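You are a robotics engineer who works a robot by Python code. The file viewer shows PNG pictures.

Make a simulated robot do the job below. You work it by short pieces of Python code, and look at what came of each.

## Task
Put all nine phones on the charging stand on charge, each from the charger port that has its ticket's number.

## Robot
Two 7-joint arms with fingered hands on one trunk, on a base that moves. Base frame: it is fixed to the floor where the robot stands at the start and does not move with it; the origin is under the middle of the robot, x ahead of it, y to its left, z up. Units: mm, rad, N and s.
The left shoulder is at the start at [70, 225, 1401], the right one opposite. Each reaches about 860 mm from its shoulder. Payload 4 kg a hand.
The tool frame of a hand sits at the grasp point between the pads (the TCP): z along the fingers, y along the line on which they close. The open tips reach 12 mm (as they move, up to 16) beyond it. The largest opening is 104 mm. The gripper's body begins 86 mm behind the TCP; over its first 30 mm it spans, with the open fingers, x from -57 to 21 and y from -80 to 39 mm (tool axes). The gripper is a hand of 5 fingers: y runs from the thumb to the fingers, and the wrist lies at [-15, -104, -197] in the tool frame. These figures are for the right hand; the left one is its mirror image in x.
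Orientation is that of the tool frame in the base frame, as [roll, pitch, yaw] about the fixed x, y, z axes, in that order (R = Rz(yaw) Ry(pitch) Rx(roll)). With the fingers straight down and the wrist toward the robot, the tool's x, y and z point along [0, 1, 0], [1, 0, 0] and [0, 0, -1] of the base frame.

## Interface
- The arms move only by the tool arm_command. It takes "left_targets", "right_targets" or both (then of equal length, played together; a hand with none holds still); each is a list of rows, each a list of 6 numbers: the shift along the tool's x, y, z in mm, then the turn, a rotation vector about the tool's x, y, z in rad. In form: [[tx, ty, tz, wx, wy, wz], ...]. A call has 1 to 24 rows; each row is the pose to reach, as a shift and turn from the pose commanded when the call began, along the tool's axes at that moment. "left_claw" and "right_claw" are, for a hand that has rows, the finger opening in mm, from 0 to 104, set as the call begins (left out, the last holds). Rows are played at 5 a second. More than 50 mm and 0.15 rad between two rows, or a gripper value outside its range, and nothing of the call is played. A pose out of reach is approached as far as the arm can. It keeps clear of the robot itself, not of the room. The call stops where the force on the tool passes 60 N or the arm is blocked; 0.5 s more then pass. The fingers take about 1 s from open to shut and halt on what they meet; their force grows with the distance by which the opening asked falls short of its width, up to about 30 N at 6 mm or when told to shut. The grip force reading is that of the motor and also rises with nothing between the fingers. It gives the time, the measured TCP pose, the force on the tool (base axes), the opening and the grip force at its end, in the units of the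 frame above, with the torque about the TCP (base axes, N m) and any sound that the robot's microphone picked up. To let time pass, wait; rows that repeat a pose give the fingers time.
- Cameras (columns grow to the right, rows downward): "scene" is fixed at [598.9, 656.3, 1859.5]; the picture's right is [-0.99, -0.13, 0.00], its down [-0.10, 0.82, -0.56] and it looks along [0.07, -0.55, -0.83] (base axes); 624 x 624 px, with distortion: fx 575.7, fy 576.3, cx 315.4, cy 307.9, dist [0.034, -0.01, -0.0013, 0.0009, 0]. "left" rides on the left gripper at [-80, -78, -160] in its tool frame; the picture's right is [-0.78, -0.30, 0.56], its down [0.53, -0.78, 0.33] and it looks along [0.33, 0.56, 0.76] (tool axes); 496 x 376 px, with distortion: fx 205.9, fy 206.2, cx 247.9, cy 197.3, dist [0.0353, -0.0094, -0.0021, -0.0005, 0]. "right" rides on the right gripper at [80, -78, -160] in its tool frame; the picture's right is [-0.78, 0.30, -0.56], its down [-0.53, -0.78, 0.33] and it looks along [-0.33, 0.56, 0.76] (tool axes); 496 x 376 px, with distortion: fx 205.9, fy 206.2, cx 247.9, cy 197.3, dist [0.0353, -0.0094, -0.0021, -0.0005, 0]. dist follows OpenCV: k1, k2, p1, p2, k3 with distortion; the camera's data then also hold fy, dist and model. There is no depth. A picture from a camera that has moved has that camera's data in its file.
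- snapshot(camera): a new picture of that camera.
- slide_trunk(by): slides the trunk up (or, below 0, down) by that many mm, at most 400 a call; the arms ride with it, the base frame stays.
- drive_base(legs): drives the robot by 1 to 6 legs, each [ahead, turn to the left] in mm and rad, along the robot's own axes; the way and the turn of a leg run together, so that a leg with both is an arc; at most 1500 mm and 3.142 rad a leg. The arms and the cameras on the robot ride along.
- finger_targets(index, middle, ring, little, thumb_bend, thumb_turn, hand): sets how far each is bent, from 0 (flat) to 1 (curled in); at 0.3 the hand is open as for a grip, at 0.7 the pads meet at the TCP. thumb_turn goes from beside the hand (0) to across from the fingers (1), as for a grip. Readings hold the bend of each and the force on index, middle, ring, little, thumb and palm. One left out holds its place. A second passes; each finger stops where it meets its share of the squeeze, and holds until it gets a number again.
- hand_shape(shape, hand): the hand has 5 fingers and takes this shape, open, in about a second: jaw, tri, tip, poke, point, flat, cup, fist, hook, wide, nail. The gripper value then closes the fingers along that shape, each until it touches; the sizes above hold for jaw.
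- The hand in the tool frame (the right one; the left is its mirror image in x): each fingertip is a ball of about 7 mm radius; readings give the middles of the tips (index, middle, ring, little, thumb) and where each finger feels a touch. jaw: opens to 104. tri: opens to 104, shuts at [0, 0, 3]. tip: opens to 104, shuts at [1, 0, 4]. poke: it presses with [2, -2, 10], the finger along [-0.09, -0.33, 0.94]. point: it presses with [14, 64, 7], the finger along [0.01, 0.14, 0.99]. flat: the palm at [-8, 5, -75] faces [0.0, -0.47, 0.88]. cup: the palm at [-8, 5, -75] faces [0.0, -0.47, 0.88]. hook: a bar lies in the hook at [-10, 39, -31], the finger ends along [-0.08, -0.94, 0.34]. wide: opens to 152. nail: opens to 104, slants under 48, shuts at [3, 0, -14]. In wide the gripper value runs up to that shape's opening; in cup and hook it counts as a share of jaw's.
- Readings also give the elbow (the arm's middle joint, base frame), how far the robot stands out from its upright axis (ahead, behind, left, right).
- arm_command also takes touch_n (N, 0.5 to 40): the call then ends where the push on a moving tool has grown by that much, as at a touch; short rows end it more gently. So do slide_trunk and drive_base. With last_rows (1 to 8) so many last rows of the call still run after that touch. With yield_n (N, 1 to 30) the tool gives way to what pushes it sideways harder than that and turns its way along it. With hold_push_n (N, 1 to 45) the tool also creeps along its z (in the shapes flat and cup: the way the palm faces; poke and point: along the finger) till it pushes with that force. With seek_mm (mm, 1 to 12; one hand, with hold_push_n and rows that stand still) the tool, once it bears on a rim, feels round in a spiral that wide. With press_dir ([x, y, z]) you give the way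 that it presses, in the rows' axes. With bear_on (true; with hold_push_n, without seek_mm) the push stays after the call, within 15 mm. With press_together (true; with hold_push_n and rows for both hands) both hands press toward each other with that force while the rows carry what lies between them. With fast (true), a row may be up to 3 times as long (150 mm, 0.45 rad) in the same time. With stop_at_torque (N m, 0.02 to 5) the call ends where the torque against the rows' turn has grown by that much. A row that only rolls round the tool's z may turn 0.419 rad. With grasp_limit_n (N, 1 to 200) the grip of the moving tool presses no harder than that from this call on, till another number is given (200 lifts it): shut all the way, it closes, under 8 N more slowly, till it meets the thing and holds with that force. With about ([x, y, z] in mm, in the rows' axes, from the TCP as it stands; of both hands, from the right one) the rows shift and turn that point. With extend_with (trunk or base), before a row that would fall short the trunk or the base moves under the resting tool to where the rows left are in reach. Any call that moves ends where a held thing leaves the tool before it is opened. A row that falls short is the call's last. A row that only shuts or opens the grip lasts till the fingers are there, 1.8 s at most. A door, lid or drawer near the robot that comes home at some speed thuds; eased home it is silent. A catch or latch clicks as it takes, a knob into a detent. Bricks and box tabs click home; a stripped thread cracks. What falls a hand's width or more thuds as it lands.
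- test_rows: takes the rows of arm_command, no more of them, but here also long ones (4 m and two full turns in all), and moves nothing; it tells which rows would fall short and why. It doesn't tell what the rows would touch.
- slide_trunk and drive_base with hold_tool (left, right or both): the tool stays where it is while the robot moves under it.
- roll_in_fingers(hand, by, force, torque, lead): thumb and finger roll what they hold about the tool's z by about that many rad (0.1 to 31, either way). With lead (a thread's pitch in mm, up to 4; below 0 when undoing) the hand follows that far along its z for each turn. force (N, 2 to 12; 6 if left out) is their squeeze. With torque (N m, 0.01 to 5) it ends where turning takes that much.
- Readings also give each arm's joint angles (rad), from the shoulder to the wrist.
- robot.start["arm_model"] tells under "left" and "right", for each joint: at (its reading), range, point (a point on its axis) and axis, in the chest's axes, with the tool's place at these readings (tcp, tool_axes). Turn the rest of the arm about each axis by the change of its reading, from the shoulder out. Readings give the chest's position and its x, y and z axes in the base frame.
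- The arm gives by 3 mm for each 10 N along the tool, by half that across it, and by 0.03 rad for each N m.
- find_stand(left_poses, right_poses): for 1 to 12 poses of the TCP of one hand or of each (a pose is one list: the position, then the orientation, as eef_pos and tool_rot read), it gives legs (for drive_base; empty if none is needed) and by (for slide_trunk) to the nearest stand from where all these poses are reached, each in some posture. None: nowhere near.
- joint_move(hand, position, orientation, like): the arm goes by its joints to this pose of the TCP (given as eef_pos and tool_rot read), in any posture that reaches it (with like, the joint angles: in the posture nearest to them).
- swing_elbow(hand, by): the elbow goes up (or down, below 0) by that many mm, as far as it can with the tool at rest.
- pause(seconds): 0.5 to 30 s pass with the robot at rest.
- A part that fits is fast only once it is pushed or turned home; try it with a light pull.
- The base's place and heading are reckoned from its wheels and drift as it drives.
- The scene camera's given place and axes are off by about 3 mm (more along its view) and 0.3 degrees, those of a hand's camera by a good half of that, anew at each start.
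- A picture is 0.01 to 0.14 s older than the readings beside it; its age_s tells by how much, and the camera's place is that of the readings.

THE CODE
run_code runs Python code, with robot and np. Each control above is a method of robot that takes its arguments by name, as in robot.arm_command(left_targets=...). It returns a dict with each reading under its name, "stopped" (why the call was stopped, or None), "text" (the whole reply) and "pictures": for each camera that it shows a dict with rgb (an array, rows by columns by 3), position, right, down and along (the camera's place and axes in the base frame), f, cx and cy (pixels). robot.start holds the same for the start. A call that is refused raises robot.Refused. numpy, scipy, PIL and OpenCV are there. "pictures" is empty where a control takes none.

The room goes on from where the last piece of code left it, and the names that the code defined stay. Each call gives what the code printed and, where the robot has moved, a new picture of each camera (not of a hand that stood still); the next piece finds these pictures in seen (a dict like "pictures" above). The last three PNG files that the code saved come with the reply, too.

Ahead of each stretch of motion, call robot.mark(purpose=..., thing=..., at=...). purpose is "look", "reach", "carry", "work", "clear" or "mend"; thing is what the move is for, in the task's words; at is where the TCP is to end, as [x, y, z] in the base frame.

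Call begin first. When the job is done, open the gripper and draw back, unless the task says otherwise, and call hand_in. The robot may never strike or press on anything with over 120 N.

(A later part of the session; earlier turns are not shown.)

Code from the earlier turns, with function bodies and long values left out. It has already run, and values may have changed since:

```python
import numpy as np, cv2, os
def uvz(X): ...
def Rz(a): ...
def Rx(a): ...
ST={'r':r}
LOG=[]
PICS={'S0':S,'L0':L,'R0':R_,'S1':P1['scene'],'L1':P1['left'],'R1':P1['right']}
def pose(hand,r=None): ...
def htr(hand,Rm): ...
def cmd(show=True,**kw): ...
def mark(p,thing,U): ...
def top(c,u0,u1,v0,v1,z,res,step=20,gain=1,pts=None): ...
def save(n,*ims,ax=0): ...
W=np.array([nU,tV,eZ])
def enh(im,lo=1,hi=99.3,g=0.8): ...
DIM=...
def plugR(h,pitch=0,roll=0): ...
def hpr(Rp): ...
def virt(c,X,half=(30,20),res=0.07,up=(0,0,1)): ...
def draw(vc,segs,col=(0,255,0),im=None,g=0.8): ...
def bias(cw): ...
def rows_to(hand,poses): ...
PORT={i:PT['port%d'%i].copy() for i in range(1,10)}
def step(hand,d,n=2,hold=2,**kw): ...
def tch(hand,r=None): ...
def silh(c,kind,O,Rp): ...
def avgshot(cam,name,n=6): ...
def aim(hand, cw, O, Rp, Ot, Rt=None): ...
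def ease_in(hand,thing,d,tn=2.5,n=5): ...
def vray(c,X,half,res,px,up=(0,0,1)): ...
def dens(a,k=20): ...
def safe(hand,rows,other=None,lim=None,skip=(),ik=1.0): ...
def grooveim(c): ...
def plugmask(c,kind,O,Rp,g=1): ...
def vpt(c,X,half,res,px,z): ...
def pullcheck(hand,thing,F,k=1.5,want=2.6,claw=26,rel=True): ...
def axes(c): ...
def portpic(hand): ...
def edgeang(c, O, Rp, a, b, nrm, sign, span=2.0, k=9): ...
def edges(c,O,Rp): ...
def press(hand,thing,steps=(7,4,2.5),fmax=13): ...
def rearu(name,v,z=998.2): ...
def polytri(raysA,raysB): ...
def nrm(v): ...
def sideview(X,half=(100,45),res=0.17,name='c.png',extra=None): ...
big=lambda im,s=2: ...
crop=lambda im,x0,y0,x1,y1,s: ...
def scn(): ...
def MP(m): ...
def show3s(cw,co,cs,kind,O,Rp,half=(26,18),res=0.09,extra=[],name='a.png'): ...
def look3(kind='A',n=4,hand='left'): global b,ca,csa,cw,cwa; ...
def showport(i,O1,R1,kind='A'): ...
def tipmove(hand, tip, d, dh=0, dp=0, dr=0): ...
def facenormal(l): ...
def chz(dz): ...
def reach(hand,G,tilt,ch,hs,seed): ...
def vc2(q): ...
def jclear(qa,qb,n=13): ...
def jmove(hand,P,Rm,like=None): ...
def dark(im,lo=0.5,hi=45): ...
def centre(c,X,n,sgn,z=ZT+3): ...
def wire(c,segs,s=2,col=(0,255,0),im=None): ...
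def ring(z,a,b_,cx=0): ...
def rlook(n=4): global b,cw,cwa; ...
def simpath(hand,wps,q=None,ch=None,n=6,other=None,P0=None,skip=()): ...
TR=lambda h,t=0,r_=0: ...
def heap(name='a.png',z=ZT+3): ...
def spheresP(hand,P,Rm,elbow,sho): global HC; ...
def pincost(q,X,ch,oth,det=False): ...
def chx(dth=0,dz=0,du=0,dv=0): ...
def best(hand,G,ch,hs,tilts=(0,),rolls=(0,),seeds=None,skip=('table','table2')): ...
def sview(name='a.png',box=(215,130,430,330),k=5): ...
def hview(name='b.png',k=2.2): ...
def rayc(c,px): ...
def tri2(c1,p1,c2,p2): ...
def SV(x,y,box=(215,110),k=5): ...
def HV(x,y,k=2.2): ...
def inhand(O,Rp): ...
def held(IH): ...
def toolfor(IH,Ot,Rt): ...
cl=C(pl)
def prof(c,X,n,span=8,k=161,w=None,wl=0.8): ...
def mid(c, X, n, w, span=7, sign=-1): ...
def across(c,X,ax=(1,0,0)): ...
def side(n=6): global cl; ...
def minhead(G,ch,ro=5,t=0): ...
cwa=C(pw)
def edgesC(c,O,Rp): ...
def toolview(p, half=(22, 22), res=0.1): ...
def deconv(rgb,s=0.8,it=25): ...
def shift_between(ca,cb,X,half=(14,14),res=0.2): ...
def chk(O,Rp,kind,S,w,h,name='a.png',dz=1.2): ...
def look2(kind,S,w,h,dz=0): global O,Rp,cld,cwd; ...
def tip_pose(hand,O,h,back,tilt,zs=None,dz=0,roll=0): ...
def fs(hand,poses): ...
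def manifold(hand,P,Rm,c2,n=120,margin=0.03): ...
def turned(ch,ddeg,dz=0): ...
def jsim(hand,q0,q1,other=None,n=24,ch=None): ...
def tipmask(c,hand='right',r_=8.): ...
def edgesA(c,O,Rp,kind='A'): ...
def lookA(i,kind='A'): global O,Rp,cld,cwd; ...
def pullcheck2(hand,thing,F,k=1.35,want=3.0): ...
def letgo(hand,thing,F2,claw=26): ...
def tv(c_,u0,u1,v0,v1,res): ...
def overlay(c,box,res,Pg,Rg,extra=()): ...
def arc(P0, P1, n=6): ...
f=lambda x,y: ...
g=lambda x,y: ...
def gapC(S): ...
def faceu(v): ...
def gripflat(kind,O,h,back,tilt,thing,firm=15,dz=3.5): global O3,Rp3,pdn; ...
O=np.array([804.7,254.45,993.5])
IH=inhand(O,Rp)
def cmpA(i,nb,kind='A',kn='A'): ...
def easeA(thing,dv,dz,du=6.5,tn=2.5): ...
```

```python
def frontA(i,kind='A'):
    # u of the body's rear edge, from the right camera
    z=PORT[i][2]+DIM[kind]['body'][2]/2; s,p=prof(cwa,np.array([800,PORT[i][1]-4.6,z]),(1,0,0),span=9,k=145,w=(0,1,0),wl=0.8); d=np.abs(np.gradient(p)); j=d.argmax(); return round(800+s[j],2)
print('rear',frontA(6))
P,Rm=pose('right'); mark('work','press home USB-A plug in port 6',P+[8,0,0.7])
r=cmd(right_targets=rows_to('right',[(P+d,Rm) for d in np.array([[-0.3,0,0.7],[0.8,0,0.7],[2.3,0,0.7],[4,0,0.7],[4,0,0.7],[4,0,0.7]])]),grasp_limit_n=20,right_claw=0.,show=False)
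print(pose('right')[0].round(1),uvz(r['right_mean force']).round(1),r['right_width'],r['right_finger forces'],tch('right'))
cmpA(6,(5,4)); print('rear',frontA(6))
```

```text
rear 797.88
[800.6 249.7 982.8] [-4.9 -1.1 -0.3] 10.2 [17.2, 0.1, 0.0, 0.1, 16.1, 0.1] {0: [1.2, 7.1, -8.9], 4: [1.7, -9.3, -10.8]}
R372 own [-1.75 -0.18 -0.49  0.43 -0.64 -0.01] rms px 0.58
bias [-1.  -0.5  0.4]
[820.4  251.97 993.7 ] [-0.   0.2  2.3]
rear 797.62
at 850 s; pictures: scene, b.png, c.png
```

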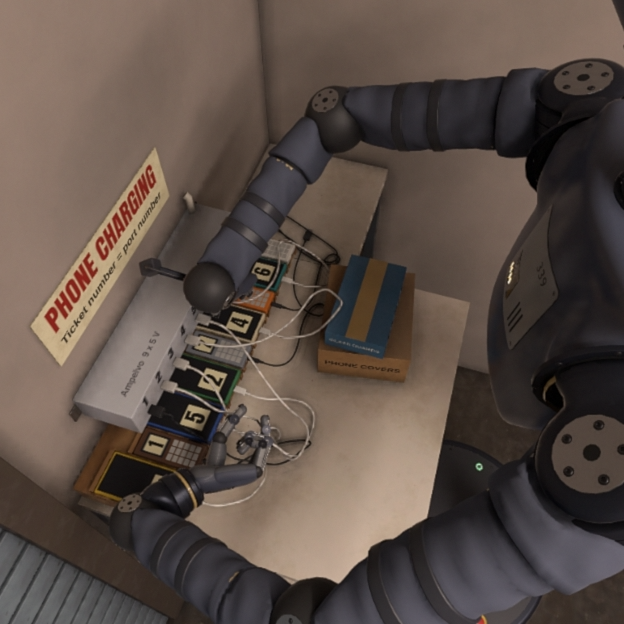

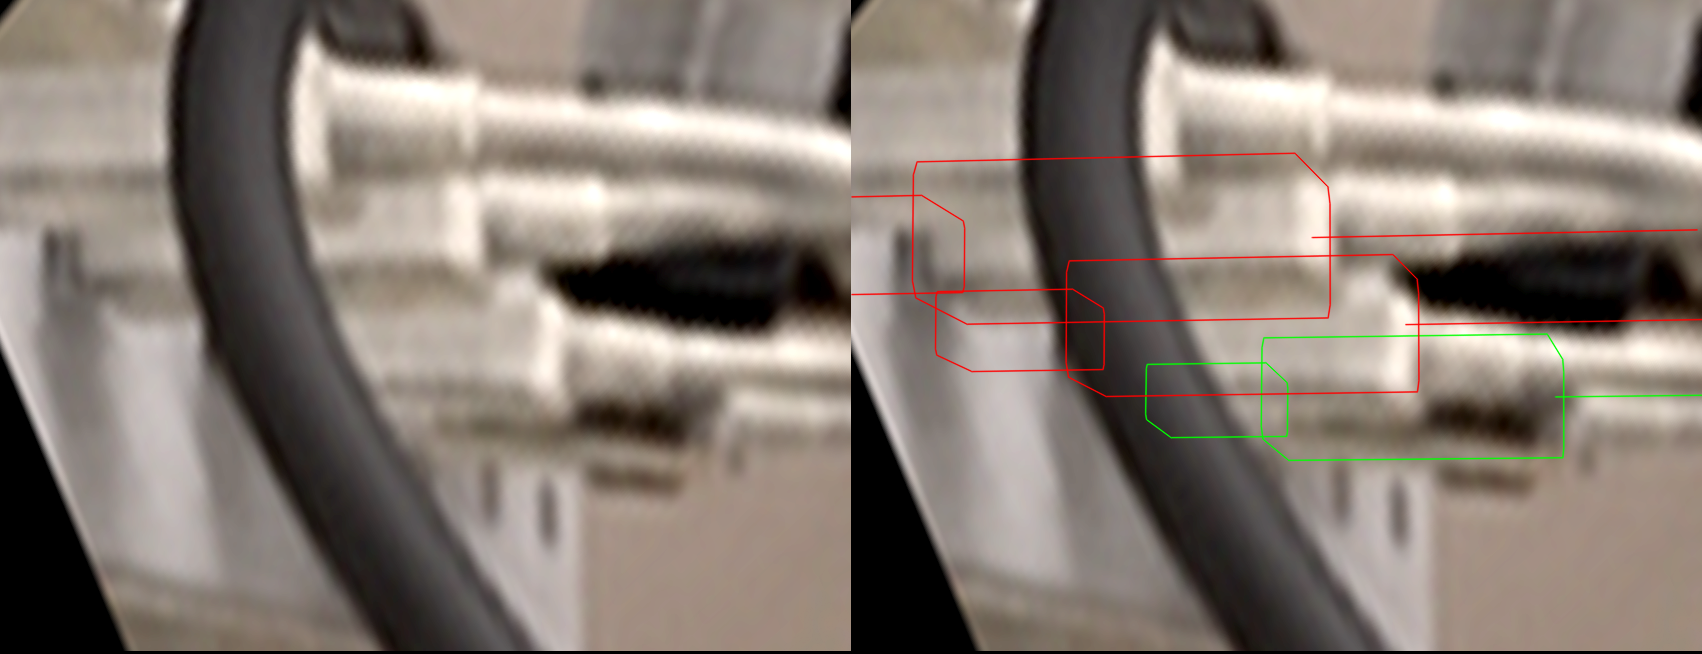

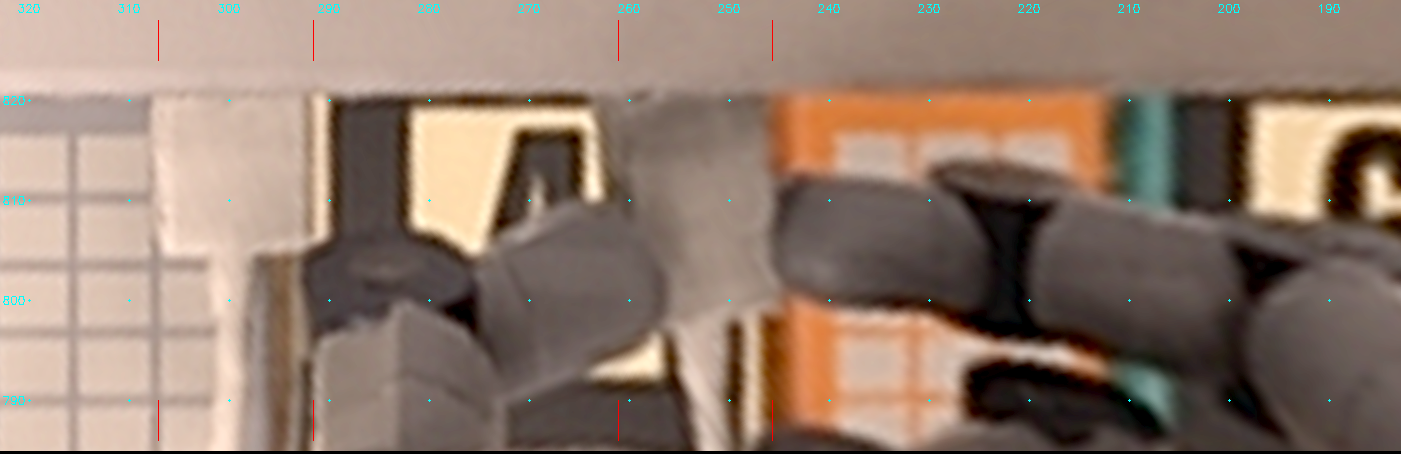

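```python
for L in LOG:
    for h_,t0,t1 in(('right',685,730),('right',845,860)):
        if t0<L['time']<t1 and h_+'_width' in L:
            P,Rm=pose(h_,L); t=L.get(h_+'_touch') or [None]*5
            if P[2]>960 and P[0]>780: print(L['time'],P.round(1),htr('right',Rm).round(1),'F',uvz(L.get(h_+'_mean force',L[h_+'_force'])).round(1),'w',L[h_+'_width'],'ff',L[h_+'_finger forces'][0],L[h_+'_fingertips'][0],L[h_+'_fingertips'][4],t[4],[l for l in L['text'].split('\n') if 'heard' in l],(L['stopped'] or '')[:20])
```

```text
690.4 [792.6 297.2 983.3] [ 2.7 14.6 -0.2] F [-0.6 -0.  -0.1] w 9.6 ff 8.8 [3.6, 11.9, -13.5] [2.8, -15.2, -15.7] [2.1, -9.4, -11.7] [] 
691.1 [792.1 297.5 983.3] [ 2.5 14.6 -0.1] F [-0.4  0.  -0.8] w 9.7 ff 8.6 [3.6, 11.9, -13.5] [2.8, -15.2, -15.7] [1.6, -9.4, -12.1] [] 
692.0 [799.7 296.9 983.4] [ 2.6 15.4 -0. ] F [-2.  -0.1 -0.1] w 9.7 ff 8.6 [3.6, 11.9, -13.5] [2.8, -15.2, -15.7] [2.7, -8.3, -11.5] [] 
694.0 [804.6 297.8 984.4] [ 2.6 15.5 -0.1] F [-0.7 -0.8 -0.8] w 9.9 ff 9.6 [4.0, 12.0, -12.7] [2.6, -14.2, -14.9] [2.3, -8.9, -13.8] [] stopped in row 6 (ri
695.5 [806.7 297.1 985.7] [ 2.6 15.5 -0.1] F [-3.9 -2.   0.6] w 9.6 ff 18.2 [4.0, 12.0, -12.7] [3.0, -14.0, -15.4] [1.3, -8.9, -13.4] [] 
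696.6 [808.5 296.6 983.3] [ 2.8 15.5 -0. ] F [-8.4 -1.3  0.8] w 9.6 ff 18.2 [4.3, 11.2, -14.3] [1.5, -13.6, -15.5] [1.9, -8.7, -15.0] [] 
697.8 [808.2 295.2 984.1] [ 2.8 15.5 -0. ] F [-11.   -1.8   1.4] w 9.7 ff 19.1 [4.3, 11.2, -14.3] [1.4, -12.7, -15.8] [0.7, -9.4, -15.2] [] 
698.7 [812.  296.2 984. ] [ 2.8 15.5 -0. ] F [-11.9  -1.8   0.8] w 10.0 ff 19.5 [3.7, 10.8, -13.9] [2.6, -15.0, -16.8] [1.8, -8.9, -15.1] [] 
699.6 [812.8 297.1 984.4] [ 2.7 15.5  0. ] F [-10.7  -0.5   0.4] w 10.0 ff 19.1 [3.7, 10.8, -13.9] [2.6, -15.0, -16.8] [2.4, -9.5, -14.8] ['heard: snap'] 
701.0 [810.3 296.8 984.7] [ 2.7 15.5  0. ] F [ 2.5  1.7 -0.8] w 9.9 ff 15.6 [3.7, 10.8, -13.9] [4.6, -14.6, -14.9] [3.9, -8.7, -14.7] [] 
702.5 [ 801.1  295.7 1018.4] [ 2.6 15.5  0.1] F [-0.5 -0.2  0.5] w 25.8 ff 0.1 [2.2, 20.6, -13.7] [2.6, -21.0, -14.9] None [] 
718.7 [788.6 344.8 985.3] [1.5 8.6 3.3] F [-0.6  1.6 -0.7] w 10.2 ff 6.5 [3.5, 12.5, -12.6] [3.0, -14.3, -14.7] [2.8, -9.0, -14.8] [] 
719.7 [797.4 343.1 984.8] [0.8 9.2 3.5] F [0.5 0.1 0. ] w 10.3 ff 6.2 [3.7, 12.0, -13.6] [3.0, -14.3, -14.7] [2.7, -8.9, -14.8] [] 
721.4 [801.9 343.7 984.6] [0.8 9.4 3.5] F [-0.9 -0.9  0.3] w 9.7 ff 6.8 [3.2, 11.7, -13.0] [2.0, -14.7, -14.8] [2.0, -8.7, -14.4] [] stopped in row 6 (ri
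722.8 [804.5 343.2 985. ] [0.8 9.4 3.5] F [-5.6 -1.6  0.4] w 9.7 ff 17.9 [3.8, 11.4, -14.3] [1.7, -14.3, -14.9] [0.8, -9.8, -10.9] [] 
724.0 [806.2 343.4 984.9] [0.8 9.3 3.4] F [-9.5 -1.8  1.5] w 9.9 ff 18.8 [3.8, 11.4, -14.3] [0.7, -14.0, -15.1] [0.9, -9.6, -14.6] [] 
725.2 [809.  343.4 985.1] [0.8 9.5 3.5] F [-10.8  -2.4   0.7] w 9.8 ff 21.8 [3.8, 11.4, -14.3] [1.6, -13.0, -16.3] [2.1, -9.2, -15.0] [] 
726.1 [812.6 343.6 985.5] [0.8 9.4 3.5] F [-10.1  -2.3   0.5] w 9.5 ff 22.2 [3.8, 11.4, -14.3] [1.3, -12.7, -13.9] [0.4, -9.3, -14.4] ['heard: snap'] 
727.8 [806.5 342.  984. ] [0.7 9.1 3.4] F [ 0.7  1.5 -1.1] w 9.2 ff 28.9 [8.9, 10.5, -12.4] [5.2, -14.0, -15.6] [7.2, -8.4, -13.5] [] 
728.8 [806.4 342.6 983.6] [1.  9.3 3.5] F [ 4.3  3.5 -1.6] w 9.1 ff 19.8 [3.2, 10.2, -14.1] [5.2, -14.0, -15.6] [3.6, -9.2, -12.6] [] 
845.7 [785.3 252.9 980.1] [-1.5  9.1  2.9] F [-0.   0.7 -0.3] w 10.1 ff 13.3 [2.6, 11.8, -12.7] [4.8, -13.6, -15.8] [2.2, -8.6, -11.0] [] 
847.1 [797.3 251.  981.5] [2.2 8.8 2.2] F [-0.1 -0.3  0.3] w 10.1 ff 13.3 [2.6, 11.8, -12.7] [4.8, -13.6, -15.8] [1.7, -9.8, -11.2] [] 
848.9 [799.7 250.7 982.1] [2.2 8.8 2.2] F [-0.8  0.3 -0.3] w 10.1 ff 13.5 [2.6, 11.8, -12.7] [4.8, -13.6, -15.8] [2.2, -9.4, -11.2] [] stopped in row 6 (ri
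850.1 [800.6 249.7 982.8] [2.1 8.8 2.2] F [-4.9 -1.1 -0.3] w 10.2 ff 17.2 [6.0, 11.4, -13.4] [1.6, -13.9, -14.4] [1.7, -9.3, -10.8] []
at 850 s; pictures: none, as the robot has not moved
```

```python
P,Rm=pose('right'); R2=Rz(-2.0)@Rm
r=cmd(right_targets=rows_to('right',[(P+[0.3,1.0,0],Rz(-1.2)@Rm),(P+[1.2,1.4,0],R2),(P+[2.4,1.4,0],R2),(P+[2.4,1.4,0],R2),(P+[2.4,1.4,0],R2)]),show=False)
print(pose('right')[0].round(1),uvz(r['right_mean force']).round(1),r['right_width'],r['right_finger forces'],tch('right'),r['right_fingertips'][0],r['right_fingertips'][4])
cmpA(6,(5,4)); print('rear',frontA(6))
```

```text
[803.  249.5 983.6] [-6.5 -1.6 -0.4] 10.2 [17.1, 0.1, 0.0, 0.1, 16.6, 0.0] {0: [1.8, 6.6, -8.7], 4: [-0.6, -8.9, -10.9]} [6.0, 11.4, -13.4] [1.6, -13.9, -14.4]
R373 own [-1.37  0.13 -1.67  0.22 -0.59 -0.4 ] rms px 0.63
bias [-0.8 -1.6 -0.3]
[822.6  252.3  995.08] [-1.9 -0.2  2.2]
rear 798.38
at 851 s; pictures: scene, b.png, c.png
```

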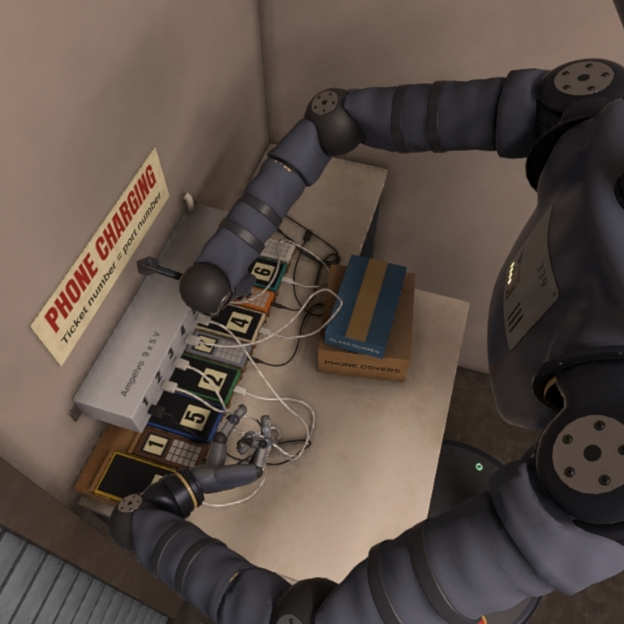

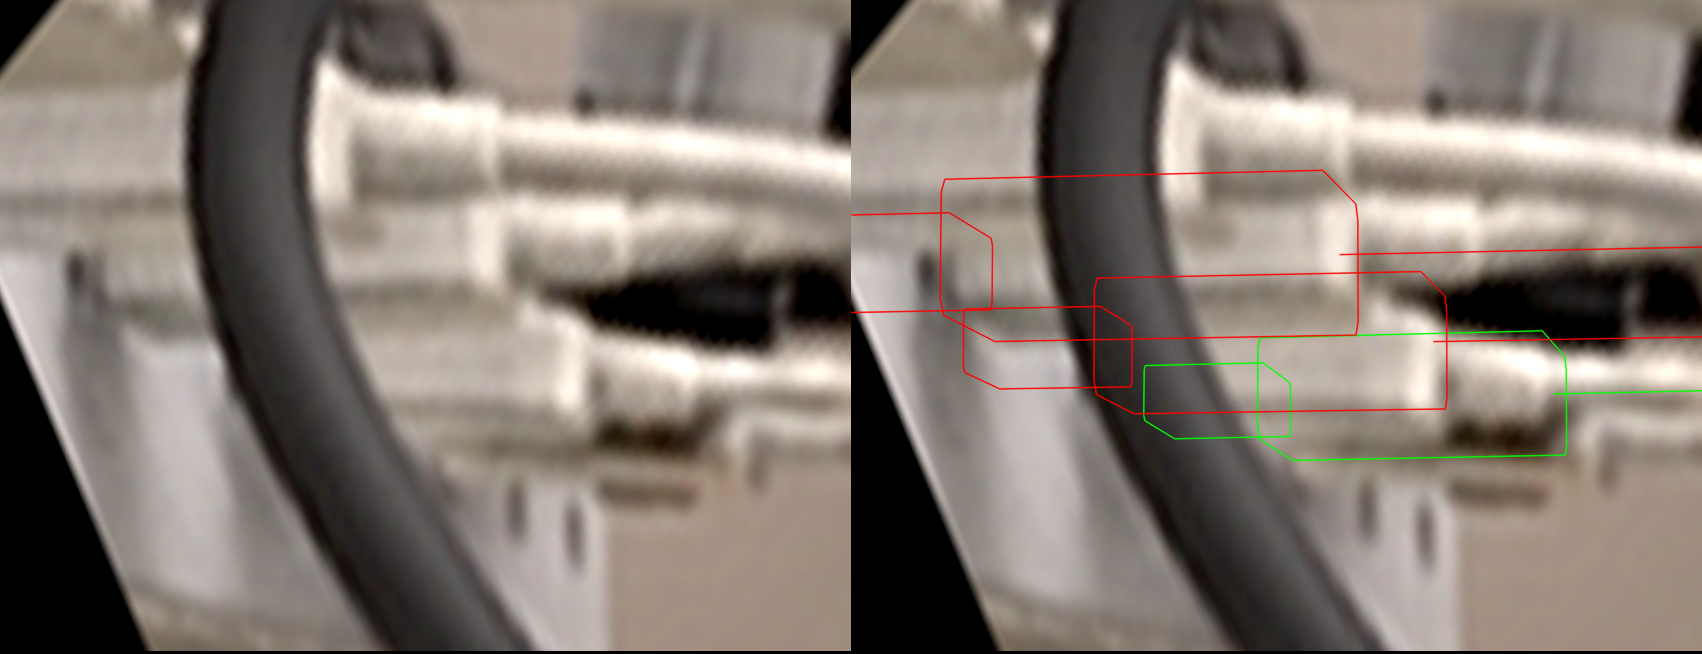

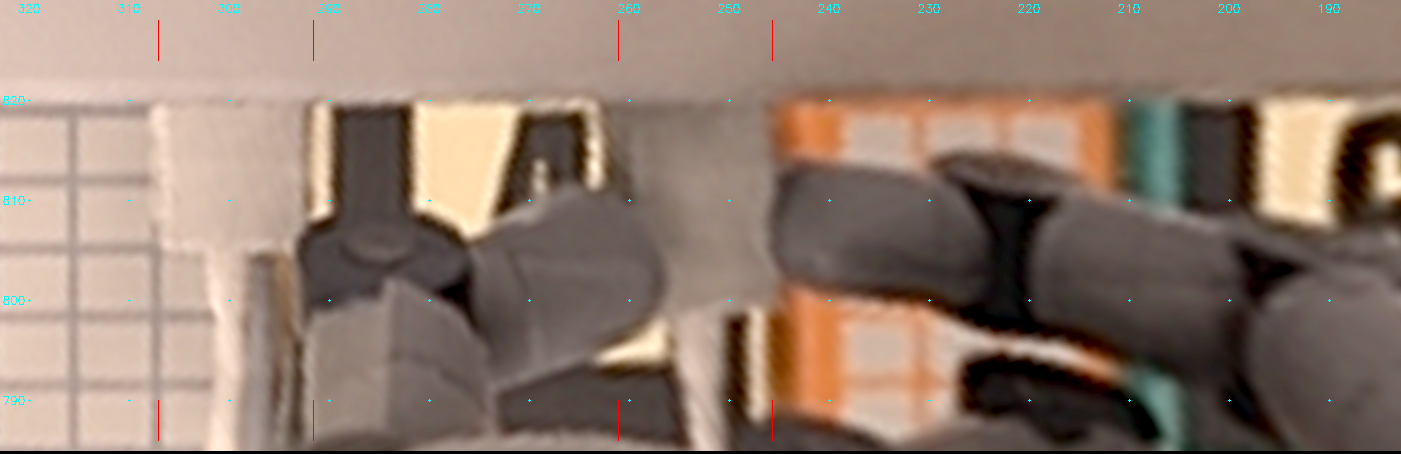

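```python
r,F,heard=step('right',[3,0.6,-0.3],n=3,hold=2); print(r['right_fingertips'][0],r['right_fingertips'][4])
cmpA(6,(5,4)); print('rear',frontA(6))
```

```text
P [802.4 251.5 982.5] F [-10.5  -1.3   0.7] w 10.2 ff 17.1 touch [0.8, 6.7, -8.3] [0.8, -8.6, -11.6] [] None
[4.0, 11.7, -12.4] [1.6, -13.9, -14.4]
R374 own [-1.17  0.21 -1.9  -0.05  0.15  1.37] rms px 0.33
bias [-1.7 -0.4 -1. ]
[822.96 253.03 994.68] [-1.9 -0.2  2.2]
rear 799.0
at 853 s; pictures: scene, b.png, c.png
```

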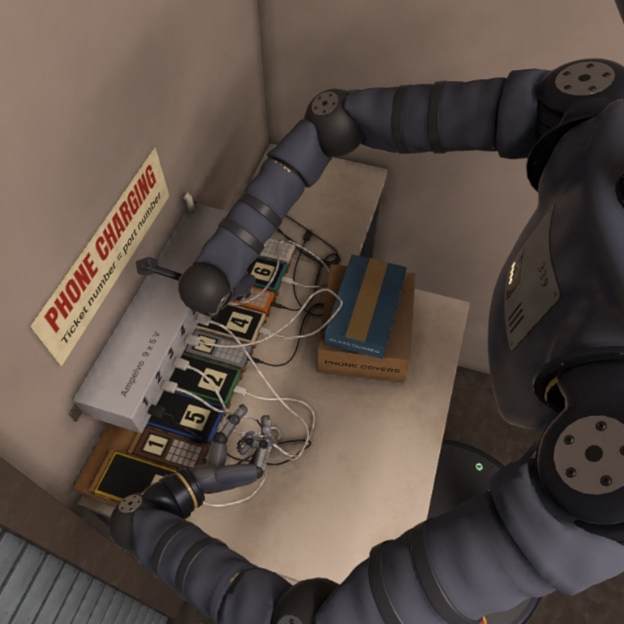

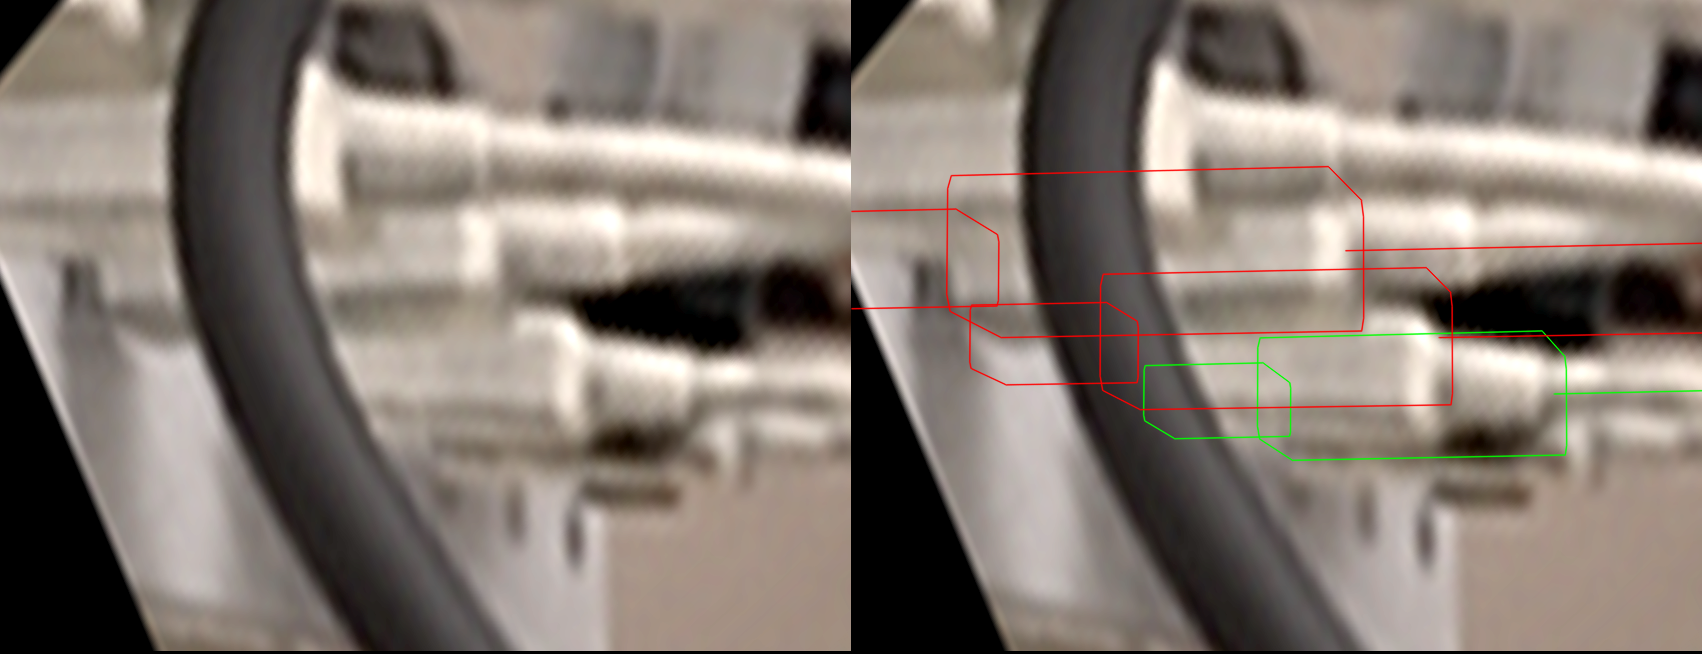

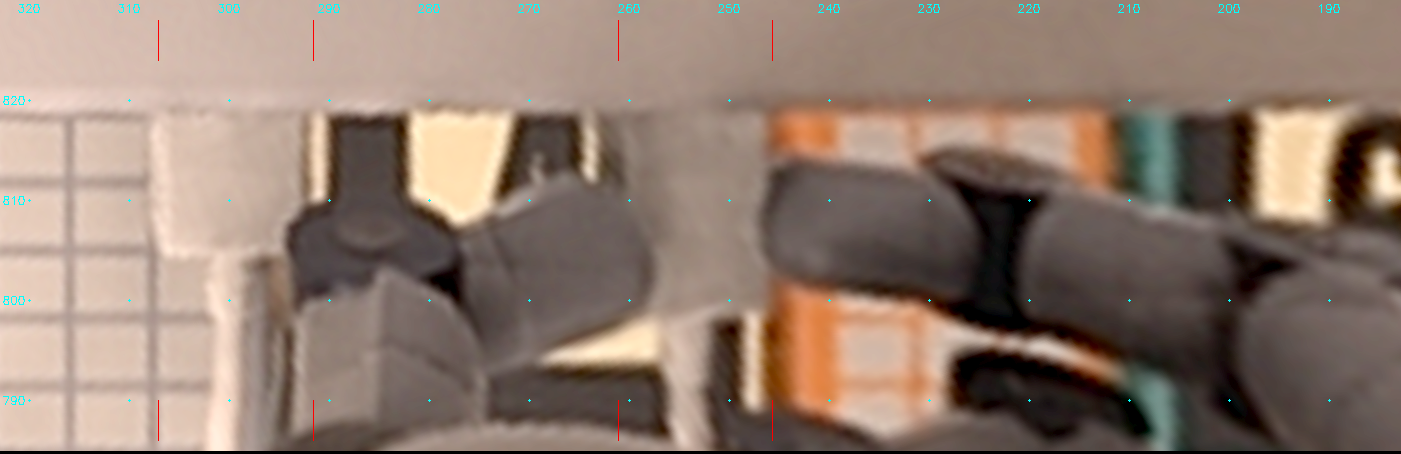

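```python
F,heard=press('right','USB-A plug in port 6',steps=(2.5,2.5,2,1.5),fmax=14)
if heard: F2,h2=pullcheck2('right','USB-A plug in port 6',F)
cmpA(6,(5,4)); print('rear',frontA(6))
```

```text
P [804.6 252.  984. ] F [-13.3  -1.1   1.3] w 10.0 ff 17.4 touch [0.9, 6.7, -8.0] [1.1, -8.5, -11.7] [] None
 P [806.3 251.4 982.2] F [-14.2  -1.8   1.6] w 10.1 ff 18.6 touch [3.5, 7.3, -9.1] [2.0, -9.8, -12.9] [] None
R375 own [-0.6  -0.03  0.21  0.08 -0.37  0.14] rms px 0.36
bias [-0.2 -0.7  0.3]
[825.35 253.29 993.06] [-1.8 -0.   2.2]
rear 792.12
at 854 s; pictures: scene, right, b.png, c.png
```

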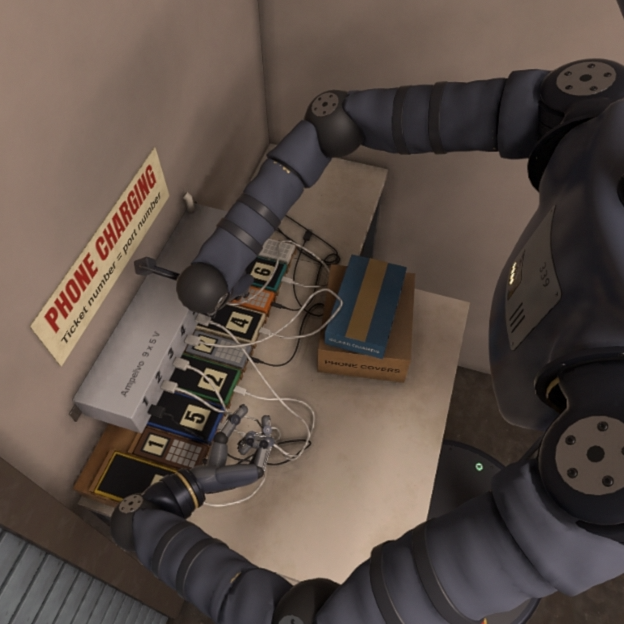

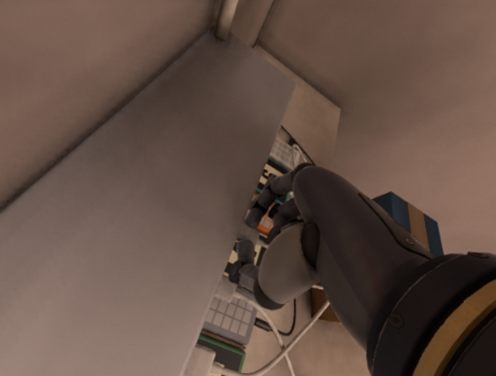

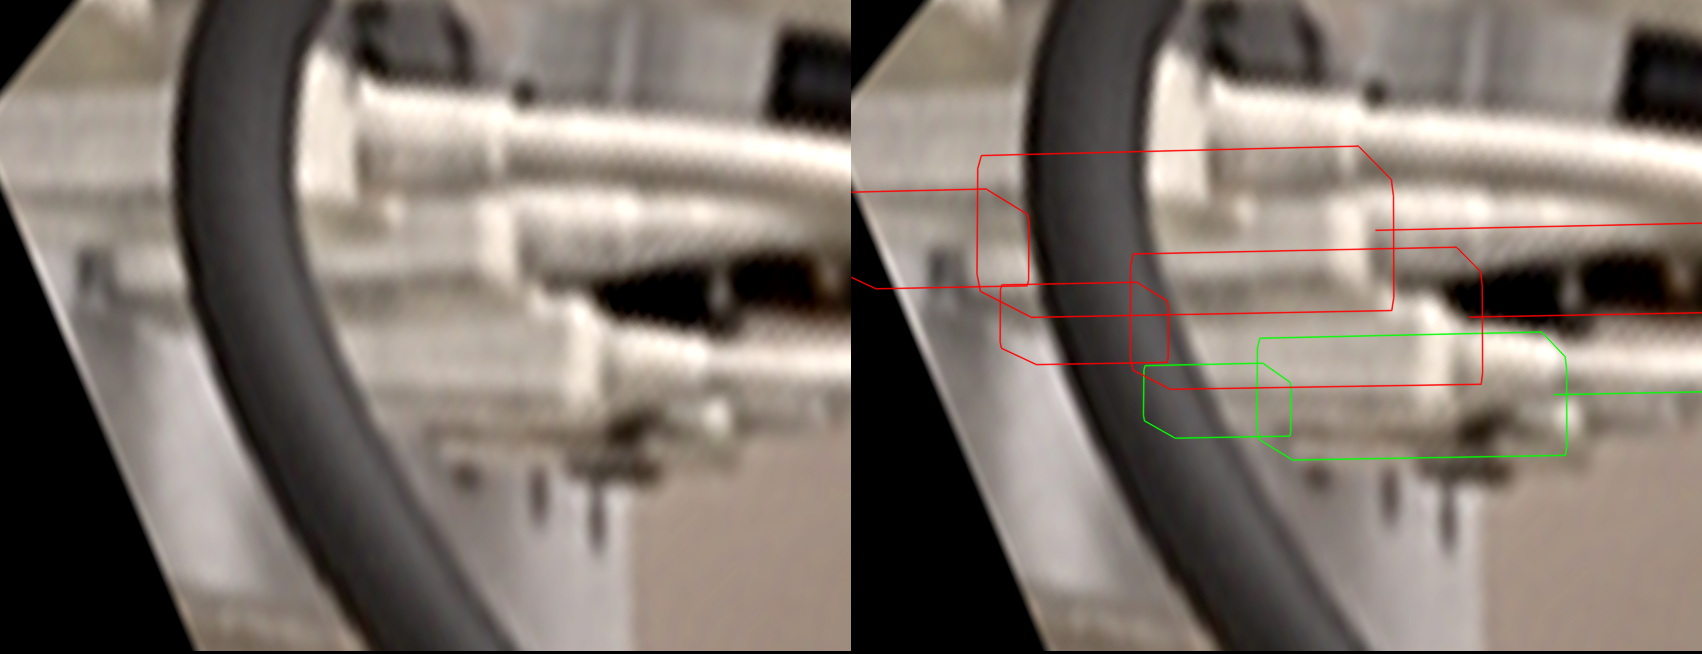

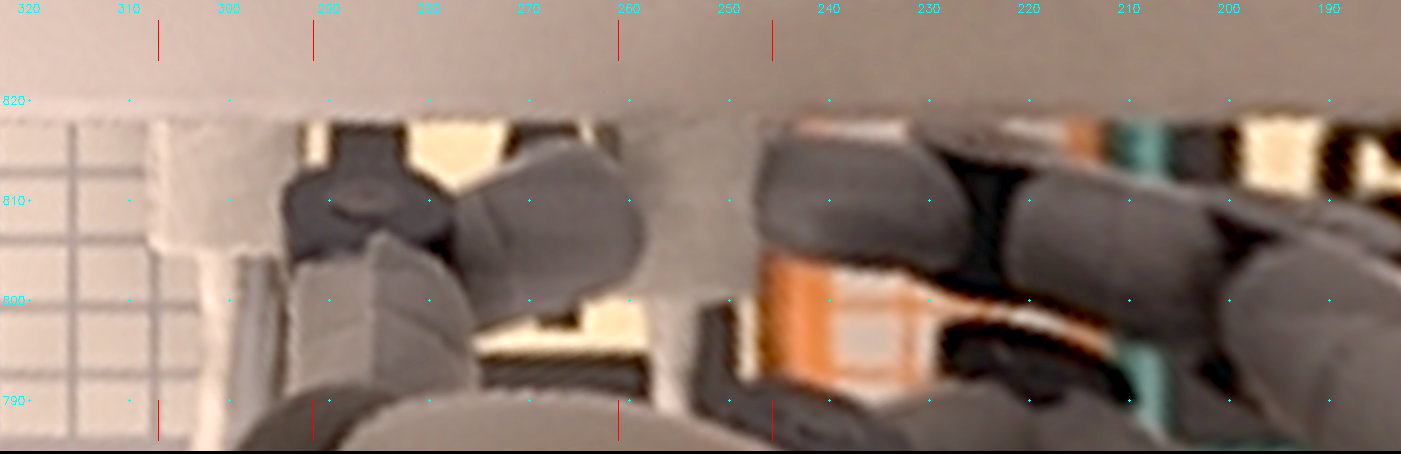

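```python
P,Rm=pose('right'); R2=Rz(0.8)@Rx(1.2)@Rm
r=cmd(right_targets=rows_to('right',[(P+[0,-0.6,0.8],R2),(P+[0.8,-0.8,1.1],R2),(P+[1.6,-0.8,1.1],R2),(P+[1.6,-0.8,1.1],R2),(P+[1.6,-0.8,1.1],R2)]),grasp_limit_n=24,right_claw=0.,show=False)
F=uvz(r['right_mean force']); heard=[l for l in r['text'].split('\n') if 'heard' in l]
print(pose('right')[0].round(1),F.round(1),r['right_width'],r['right_finger forces'],tch('right'),heard)
cmpA(6,(5,4))
```

```text
[806.3 251.2 982.6] [-16.1   0.1  -1. ] 10.0 [20.7, 0.1, 0.0, 0.1, 21.6, 0.0] {0: [2.2, 7.3, -9.1], 4: [3.4, -9.0, -11.9]} []
R376 own [-0.85  0.45 -0.27 -0.36 -0.42  0.23] rms px 0.04
bias [-0.5 -0.7  0.1]
[825.71 253.22 993.59] [-0.8 -0.3  3.4]
at 855 s; pictures: scene, b.png, c.png
```

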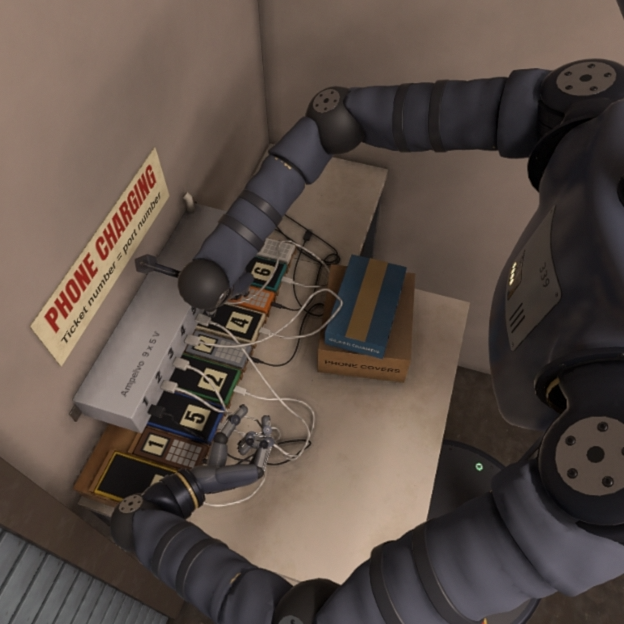

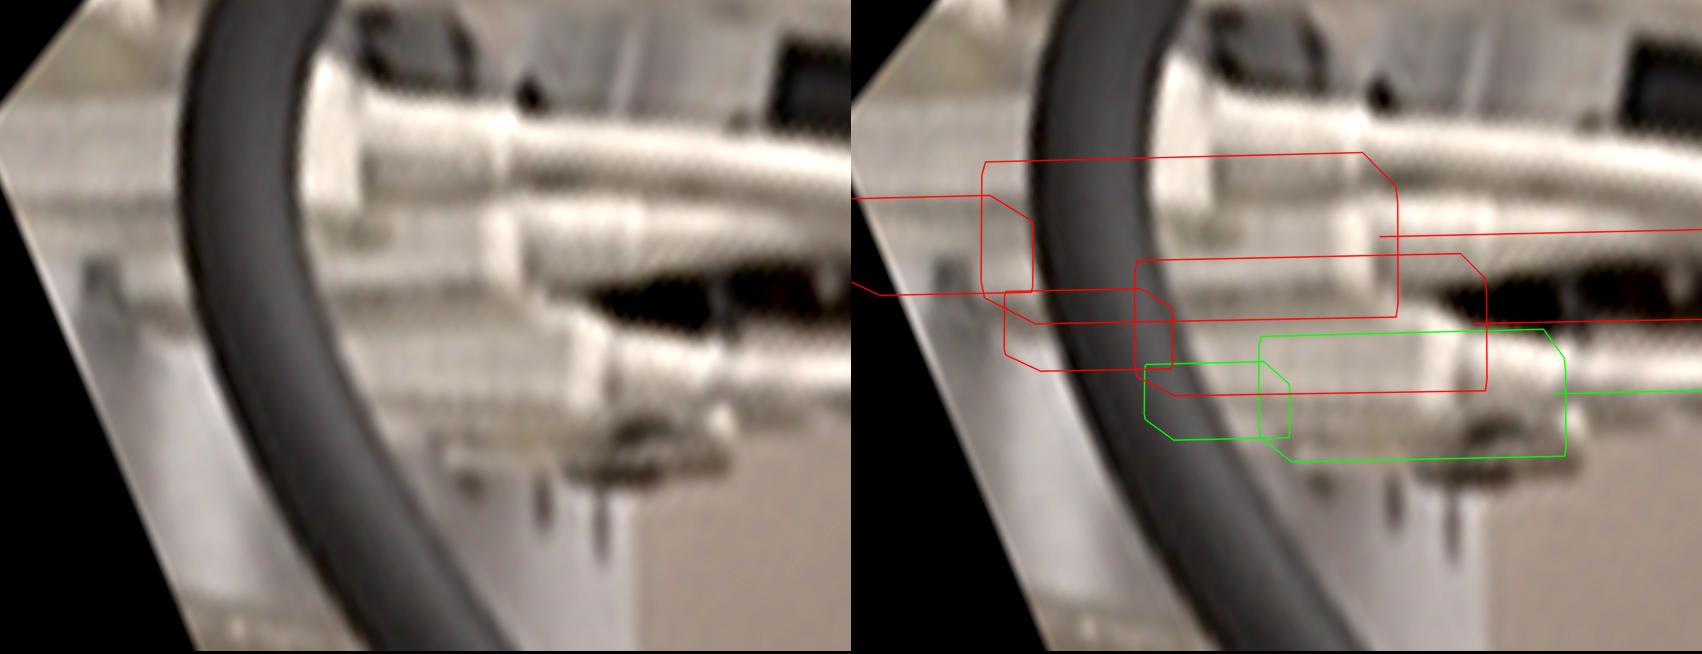

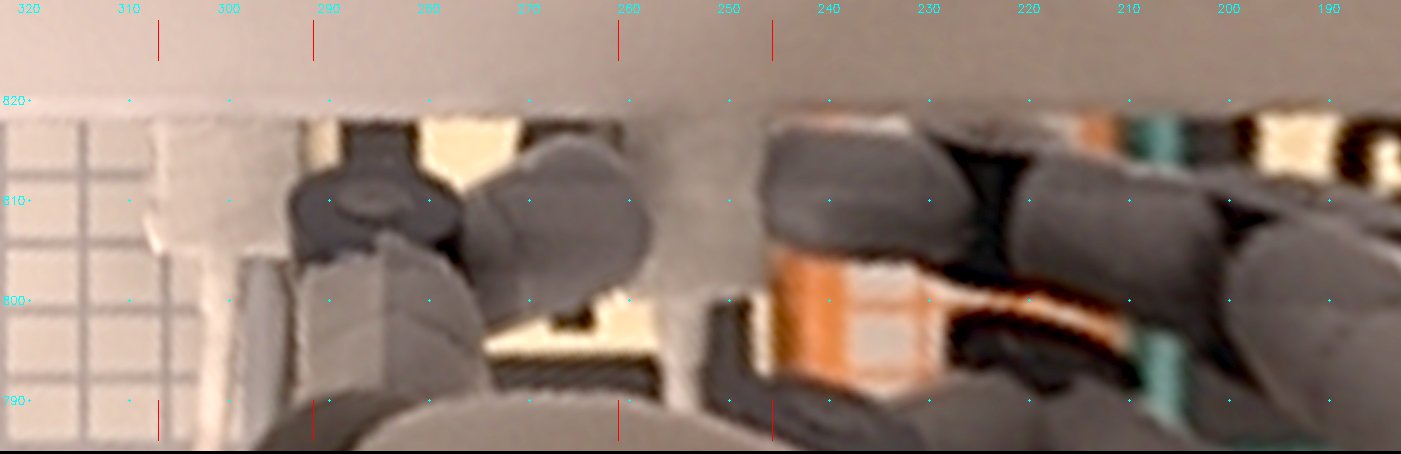

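```python
print([k for k in ST['r'] if 'torque' in k])
for L in LOG:
    if (690<L['time']<730 or L['time']>845) and 'right_width' in L:
        P,Rm=pose('right',L); t=L.get('right_touch') or [None]*5
        if P[2]>960 and P[0]>780: print(L['time'],'F',uvz(L.get('right_mean force',L['right_force'])).round(1),'T',(W@np.array(L['right_torque'])).round(3),t[0],t[4],htr('right',Rm).round(1))
```

```text
['left_wrist_torque', 'right_wrist_torque']
Traceback (most recent call last):
  File "code488", line 5, in <module>
    if P[2]>960 and P[0]>780: print(L['time'],'F',uvz(L.get('right_mean force',L['right_force'])).round(1),'T',(W@np.array(L['right_torque'])).round(3),t[0],t[4],htr('right',Rm).round(1))
                                                                                                                           ~^^^^^^^^^^^^^^^^
KeyError: 'right_torque'
at 855 s; pictures: none, as the robot has not moved
```

```python
for L in LOG:
    if (690<L['time']<730 or L['time']>845) and 'right_width' in L:
        P,Rm=pose('right',L); t=L.get('right_touch') or [None]*5
        if P[2]>960 and P[0]>780: print(L['time'],'F',uvz(L.get('right_mean force',L['right_force'])).round(1),'T',(W@np.array(L['right_wrist_torque'])).round(3),t[0],t[4],htr('right',Rm).round(1))
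# the metal shells of the USB-A plugs as the hand camera saw them
names=[k for k in PICS if k.startswith('R') and k[1:].isdigit() and 355<=int(k[1:])<=368]; print(names)
ims=[cv2.resize(enh(deconv(PICS[k]['rgb'],0.6,10)[205:255,205:265],lo=2,hi=98,g=0.8),None,fx=8,fy=8,interpolation=cv2.INTER_CUBIC) for k in ('R364','R365','R366')]
save('a.png',np.concatenate(ims,1))
```

```text
690.4 F [-0.6 -0.  -0.1] T [ 0.04 -0.    0.02] [0.6, 6.9, -11.4] [2.1, -9.4, -11.7] [ 2.7 14.6 -0.2]
691.1 F [-0.4  0.  -0.8] T [-0.02 -0.    0.02] [0.3, 7.4, -11.2] [1.6, -9.4, -12.1] [ 2.5 14.6 -0.1]
692.0 F [-2.  -0.1 -0.1] T [-0.03  0.03  0.01] [1.3, 6.6, -11.8] [2.7, -8.3, -11.5] [ 2.6 15.4 -0. ]
694.0 F [-0.7 -0.8 -0.8] T [ 0.01  0.01 -0.03] [2.1, 6.6, -11.5] [2.3, -8.9, -13.8] [ 2.6 15.5 -0.1]
695.5 F [-3.9 -2.   0.6] T [ 0.02 -0.02  0.  ] [1.3, 7.1, -11.6] [1.3, -8.9, -13.4] [ 2.6 15.5 -0.1]
696.6 F [-8.4 -1.3  0.8] T [ 0.   -0.11 -0.03] [2.8, 6.7, -12.2] [1.9, -8.7, -15.0] [ 2.8 15.5 -0. ]
697.8 F [-11.   -1.8   1.4] T [-0.02 -0.18  0.01] [2.0, 6.7, -13.1] [0.7, -9.4, -15.2] [ 2.8 15.5 -0. ]
698.7 F [-11.9  -1.8   0.8] T [ 0.   -0.16  0.04] [2.0, 6.8, -11.3] [1.8, -8.9, -15.1] [ 2.8 15.5 -0. ]
699.6 F [-10.7  -0.5   0.4] T [-0.01 -0.1   0.01] [2.9, 7.0, -13.4] [2.4, -9.5, -14.8] [ 2.7 15.5  0. ]
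701.0 F [ 2.5  1.7 -0.8] T [-0.06  0.02  0.  ] [2.9, 7.3, -13.2] [3.9, -8.7, -14.7] [ 2.7 15.5  0. ]
702.5 F [-0.5 -0.2  0.5] T [ 0.01 -0.03  0.  ] None None [ 2.6 15.5  0.1]
718.7 F [-0.6  1.6 -0.7] T [-0.03 -0.01  0.03] [1.7, 7.7, -11.4] [2.8, -9.0, -14.8] [1.5 8.6 3.3]
719.7 F [0.5 0.1 0. ] T [ 0.02 -0.01  0.01] [2.0, 7.3, -12.2] [2.7, -8.9, -14.8] [0.8 9.2 3.5]
721.4 F [-0.9 -0.9  0.3] T [-0.01 -0.   -0.02] [2.2, 7.5, -12.7] [2.0, -8.7, -14.4] [0.8 9.4 3.5]
722.8 F [-5.6 -1.6  0.4] T [-0.02 -0.1  -0.03] [1.5, 7.0, -11.2] [0.8, -9.8, -10.9] [0.8 9.4 3.5]
724.0 F [-9.5 -1.8  1.5] T [-0.04 -0.14 -0.06] [1.2, 7.5, -12.1] [0.9, -9.6, -14.6] [0.8 9.3 3.4]
725.2 F [-10.8  -2.4   0.7] T [ 0.05 -0.14 -0.01] [4.0, 6.9, -13.2] [2.1, -9.2, -15.0] [0.8 9.5 3.5]
726.1 F [-10.1  -2.3   0.5] T [ 0.01 -0.15 -0.02] [4.0, 6.6, -13.1] [0.4, -9.3, -14.4] [0.8 9.4 3.5]
727.8 F [ 0.7  1.5 -1.1] T [-0.07  0.01 -0.06] [10.4, 6.1, -11.0] [7.2, -8.4, -13.5] [0.7 9.1 3.4]
728.8 F [ 4.3  3.5 -1.6] T [-0.05  0.08  0.08] [3.8, 6.3, -12.3] [3.6, -9.2, -12.6] [1.  9.3 3.5]
845.7 F [-0.   0.7 -0.3] T [-0.03  0.    0.  ] [0.4, 7.3, -10.3] [2.2, -8.6, -11.0] [-1.5  9.1  2.9]
847.1 F [-0.1 -0.3  0.3] T [ 0.   -0.01 -0.01] [1.5, 7.1, -10.3] [1.7, -9.8, -11.2] [2.2 8.8 2.2]
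848.9 F [-0.8  0.3 -0.3] T [0.01 0.02 0.04] [0.9, 6.9, -10.4] [2.2, -9.4, -11.2] [2.2 8.8 2.2]
850.1 F [-4.9 -1.1 -0.3] T [ 0.02 -0.04 -0.02] [1.2, 7.1, -8.9] [1.7, -9.3, -10.8] [2.1 8.8 2.2]
851.3 F [-6.5 -1.6 -0.4] T [ 0.02 -0.09  0.  ] [1.8, 6.6, -8.7] [-0.6, -8.9, -10.9] [0.2 8.4 2.1]
852.4 F [-10.5  -1.3   0.7] T [-0.05 -0.09  0.01] [0.8, 6.7, -8.3] [0.8, -8.6, -11.6] [0.2 8.4 2.1]
853.4 F [-13.3  -1.1   1.3] T [ 0.   -0.16 -0.02] [0.9, 6.7, -8.0] [1.1, -8.5, -11.7] [0.3 8.5 2.1]
854.3 F [-14.2  -1.8   1.6] T [-0.03 -0.17  0.02] [3.5, 7.3, -9.1] [2.0, -9.8, -12.9] [0.3 8.5 2.1]
855.4 F [-16.1   0.1  -1. ] T [-0.1  -0.16 -0.01] [2.2, 7.3, -9.1] [3.4, -9.0, -11.9] [1.3 8.3 3.3]
['R356', 'R357', 'R358', 'R359', 'R360', 'R361', 'R362', 'R364', 'R365', 'R366', 'R368']
at 855 s; pictures: a.png
```

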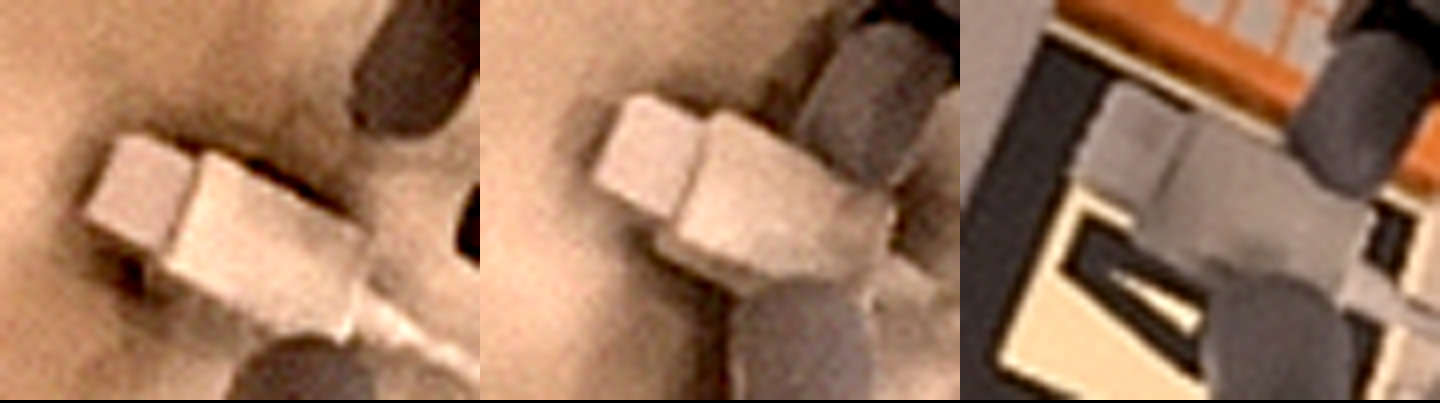

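```python
def stA():
    r=ST['r']; F=uvz(r.get('right_mean force',r['right_force'])); heard=[l for l in r['text'].split('\n') if 'heard' in l]
    print(pose('right')[0].round(1),htr('right',pose('right')[1]).round(1),'F',F.round(1),'T',(W@np.array(r['right_wrist_torque'])).round(2),'w',r['right_width'],r['right_finger forces'],tch('right'),heard); return F,heard
P,Rm=pose('right'); mark('work','press home USB-A plug in port 6',P+[4,0,0])
R1=Rx(-1.5)@Rm; R2=Rx(-3)@Rm
r=cmd(right_targets=rows_to('right',[(P+[-2,-0.3,-0.2],R1),(P+[-3,-0.55,-0.4],R2),(P+[-1.5,-0.55,-0.4],R2)]+[(P+[0,-0.55,-0.4],R2)]*3),show=False)
F,heard=stA(); cmpA(6,(5,4))
```

```text
[811.5 250.8 984.2] [1.5 8.4 0.5] F [-9.3 -0.1  0.6] T [ 0.04 -0.14  0.07] w 10.0 [19.4, 0.0, 0.0, 0.1, 21.3, 0.0] {0: [5.7, 6.6, -10.3], 4: [3.4, -9.0, -11.9]} ['heard: snap']
R377 own [-1.18 -0.28 -1.72  0.09 -0.2   0.63] rms px 0.54
bias [-0.3 -0.8 -1. ]
[830.66 253.51 996.3 ] [-0.6 -0.2  0.7]
at 857 s; pictures: scene, right, b.png, c.png
```

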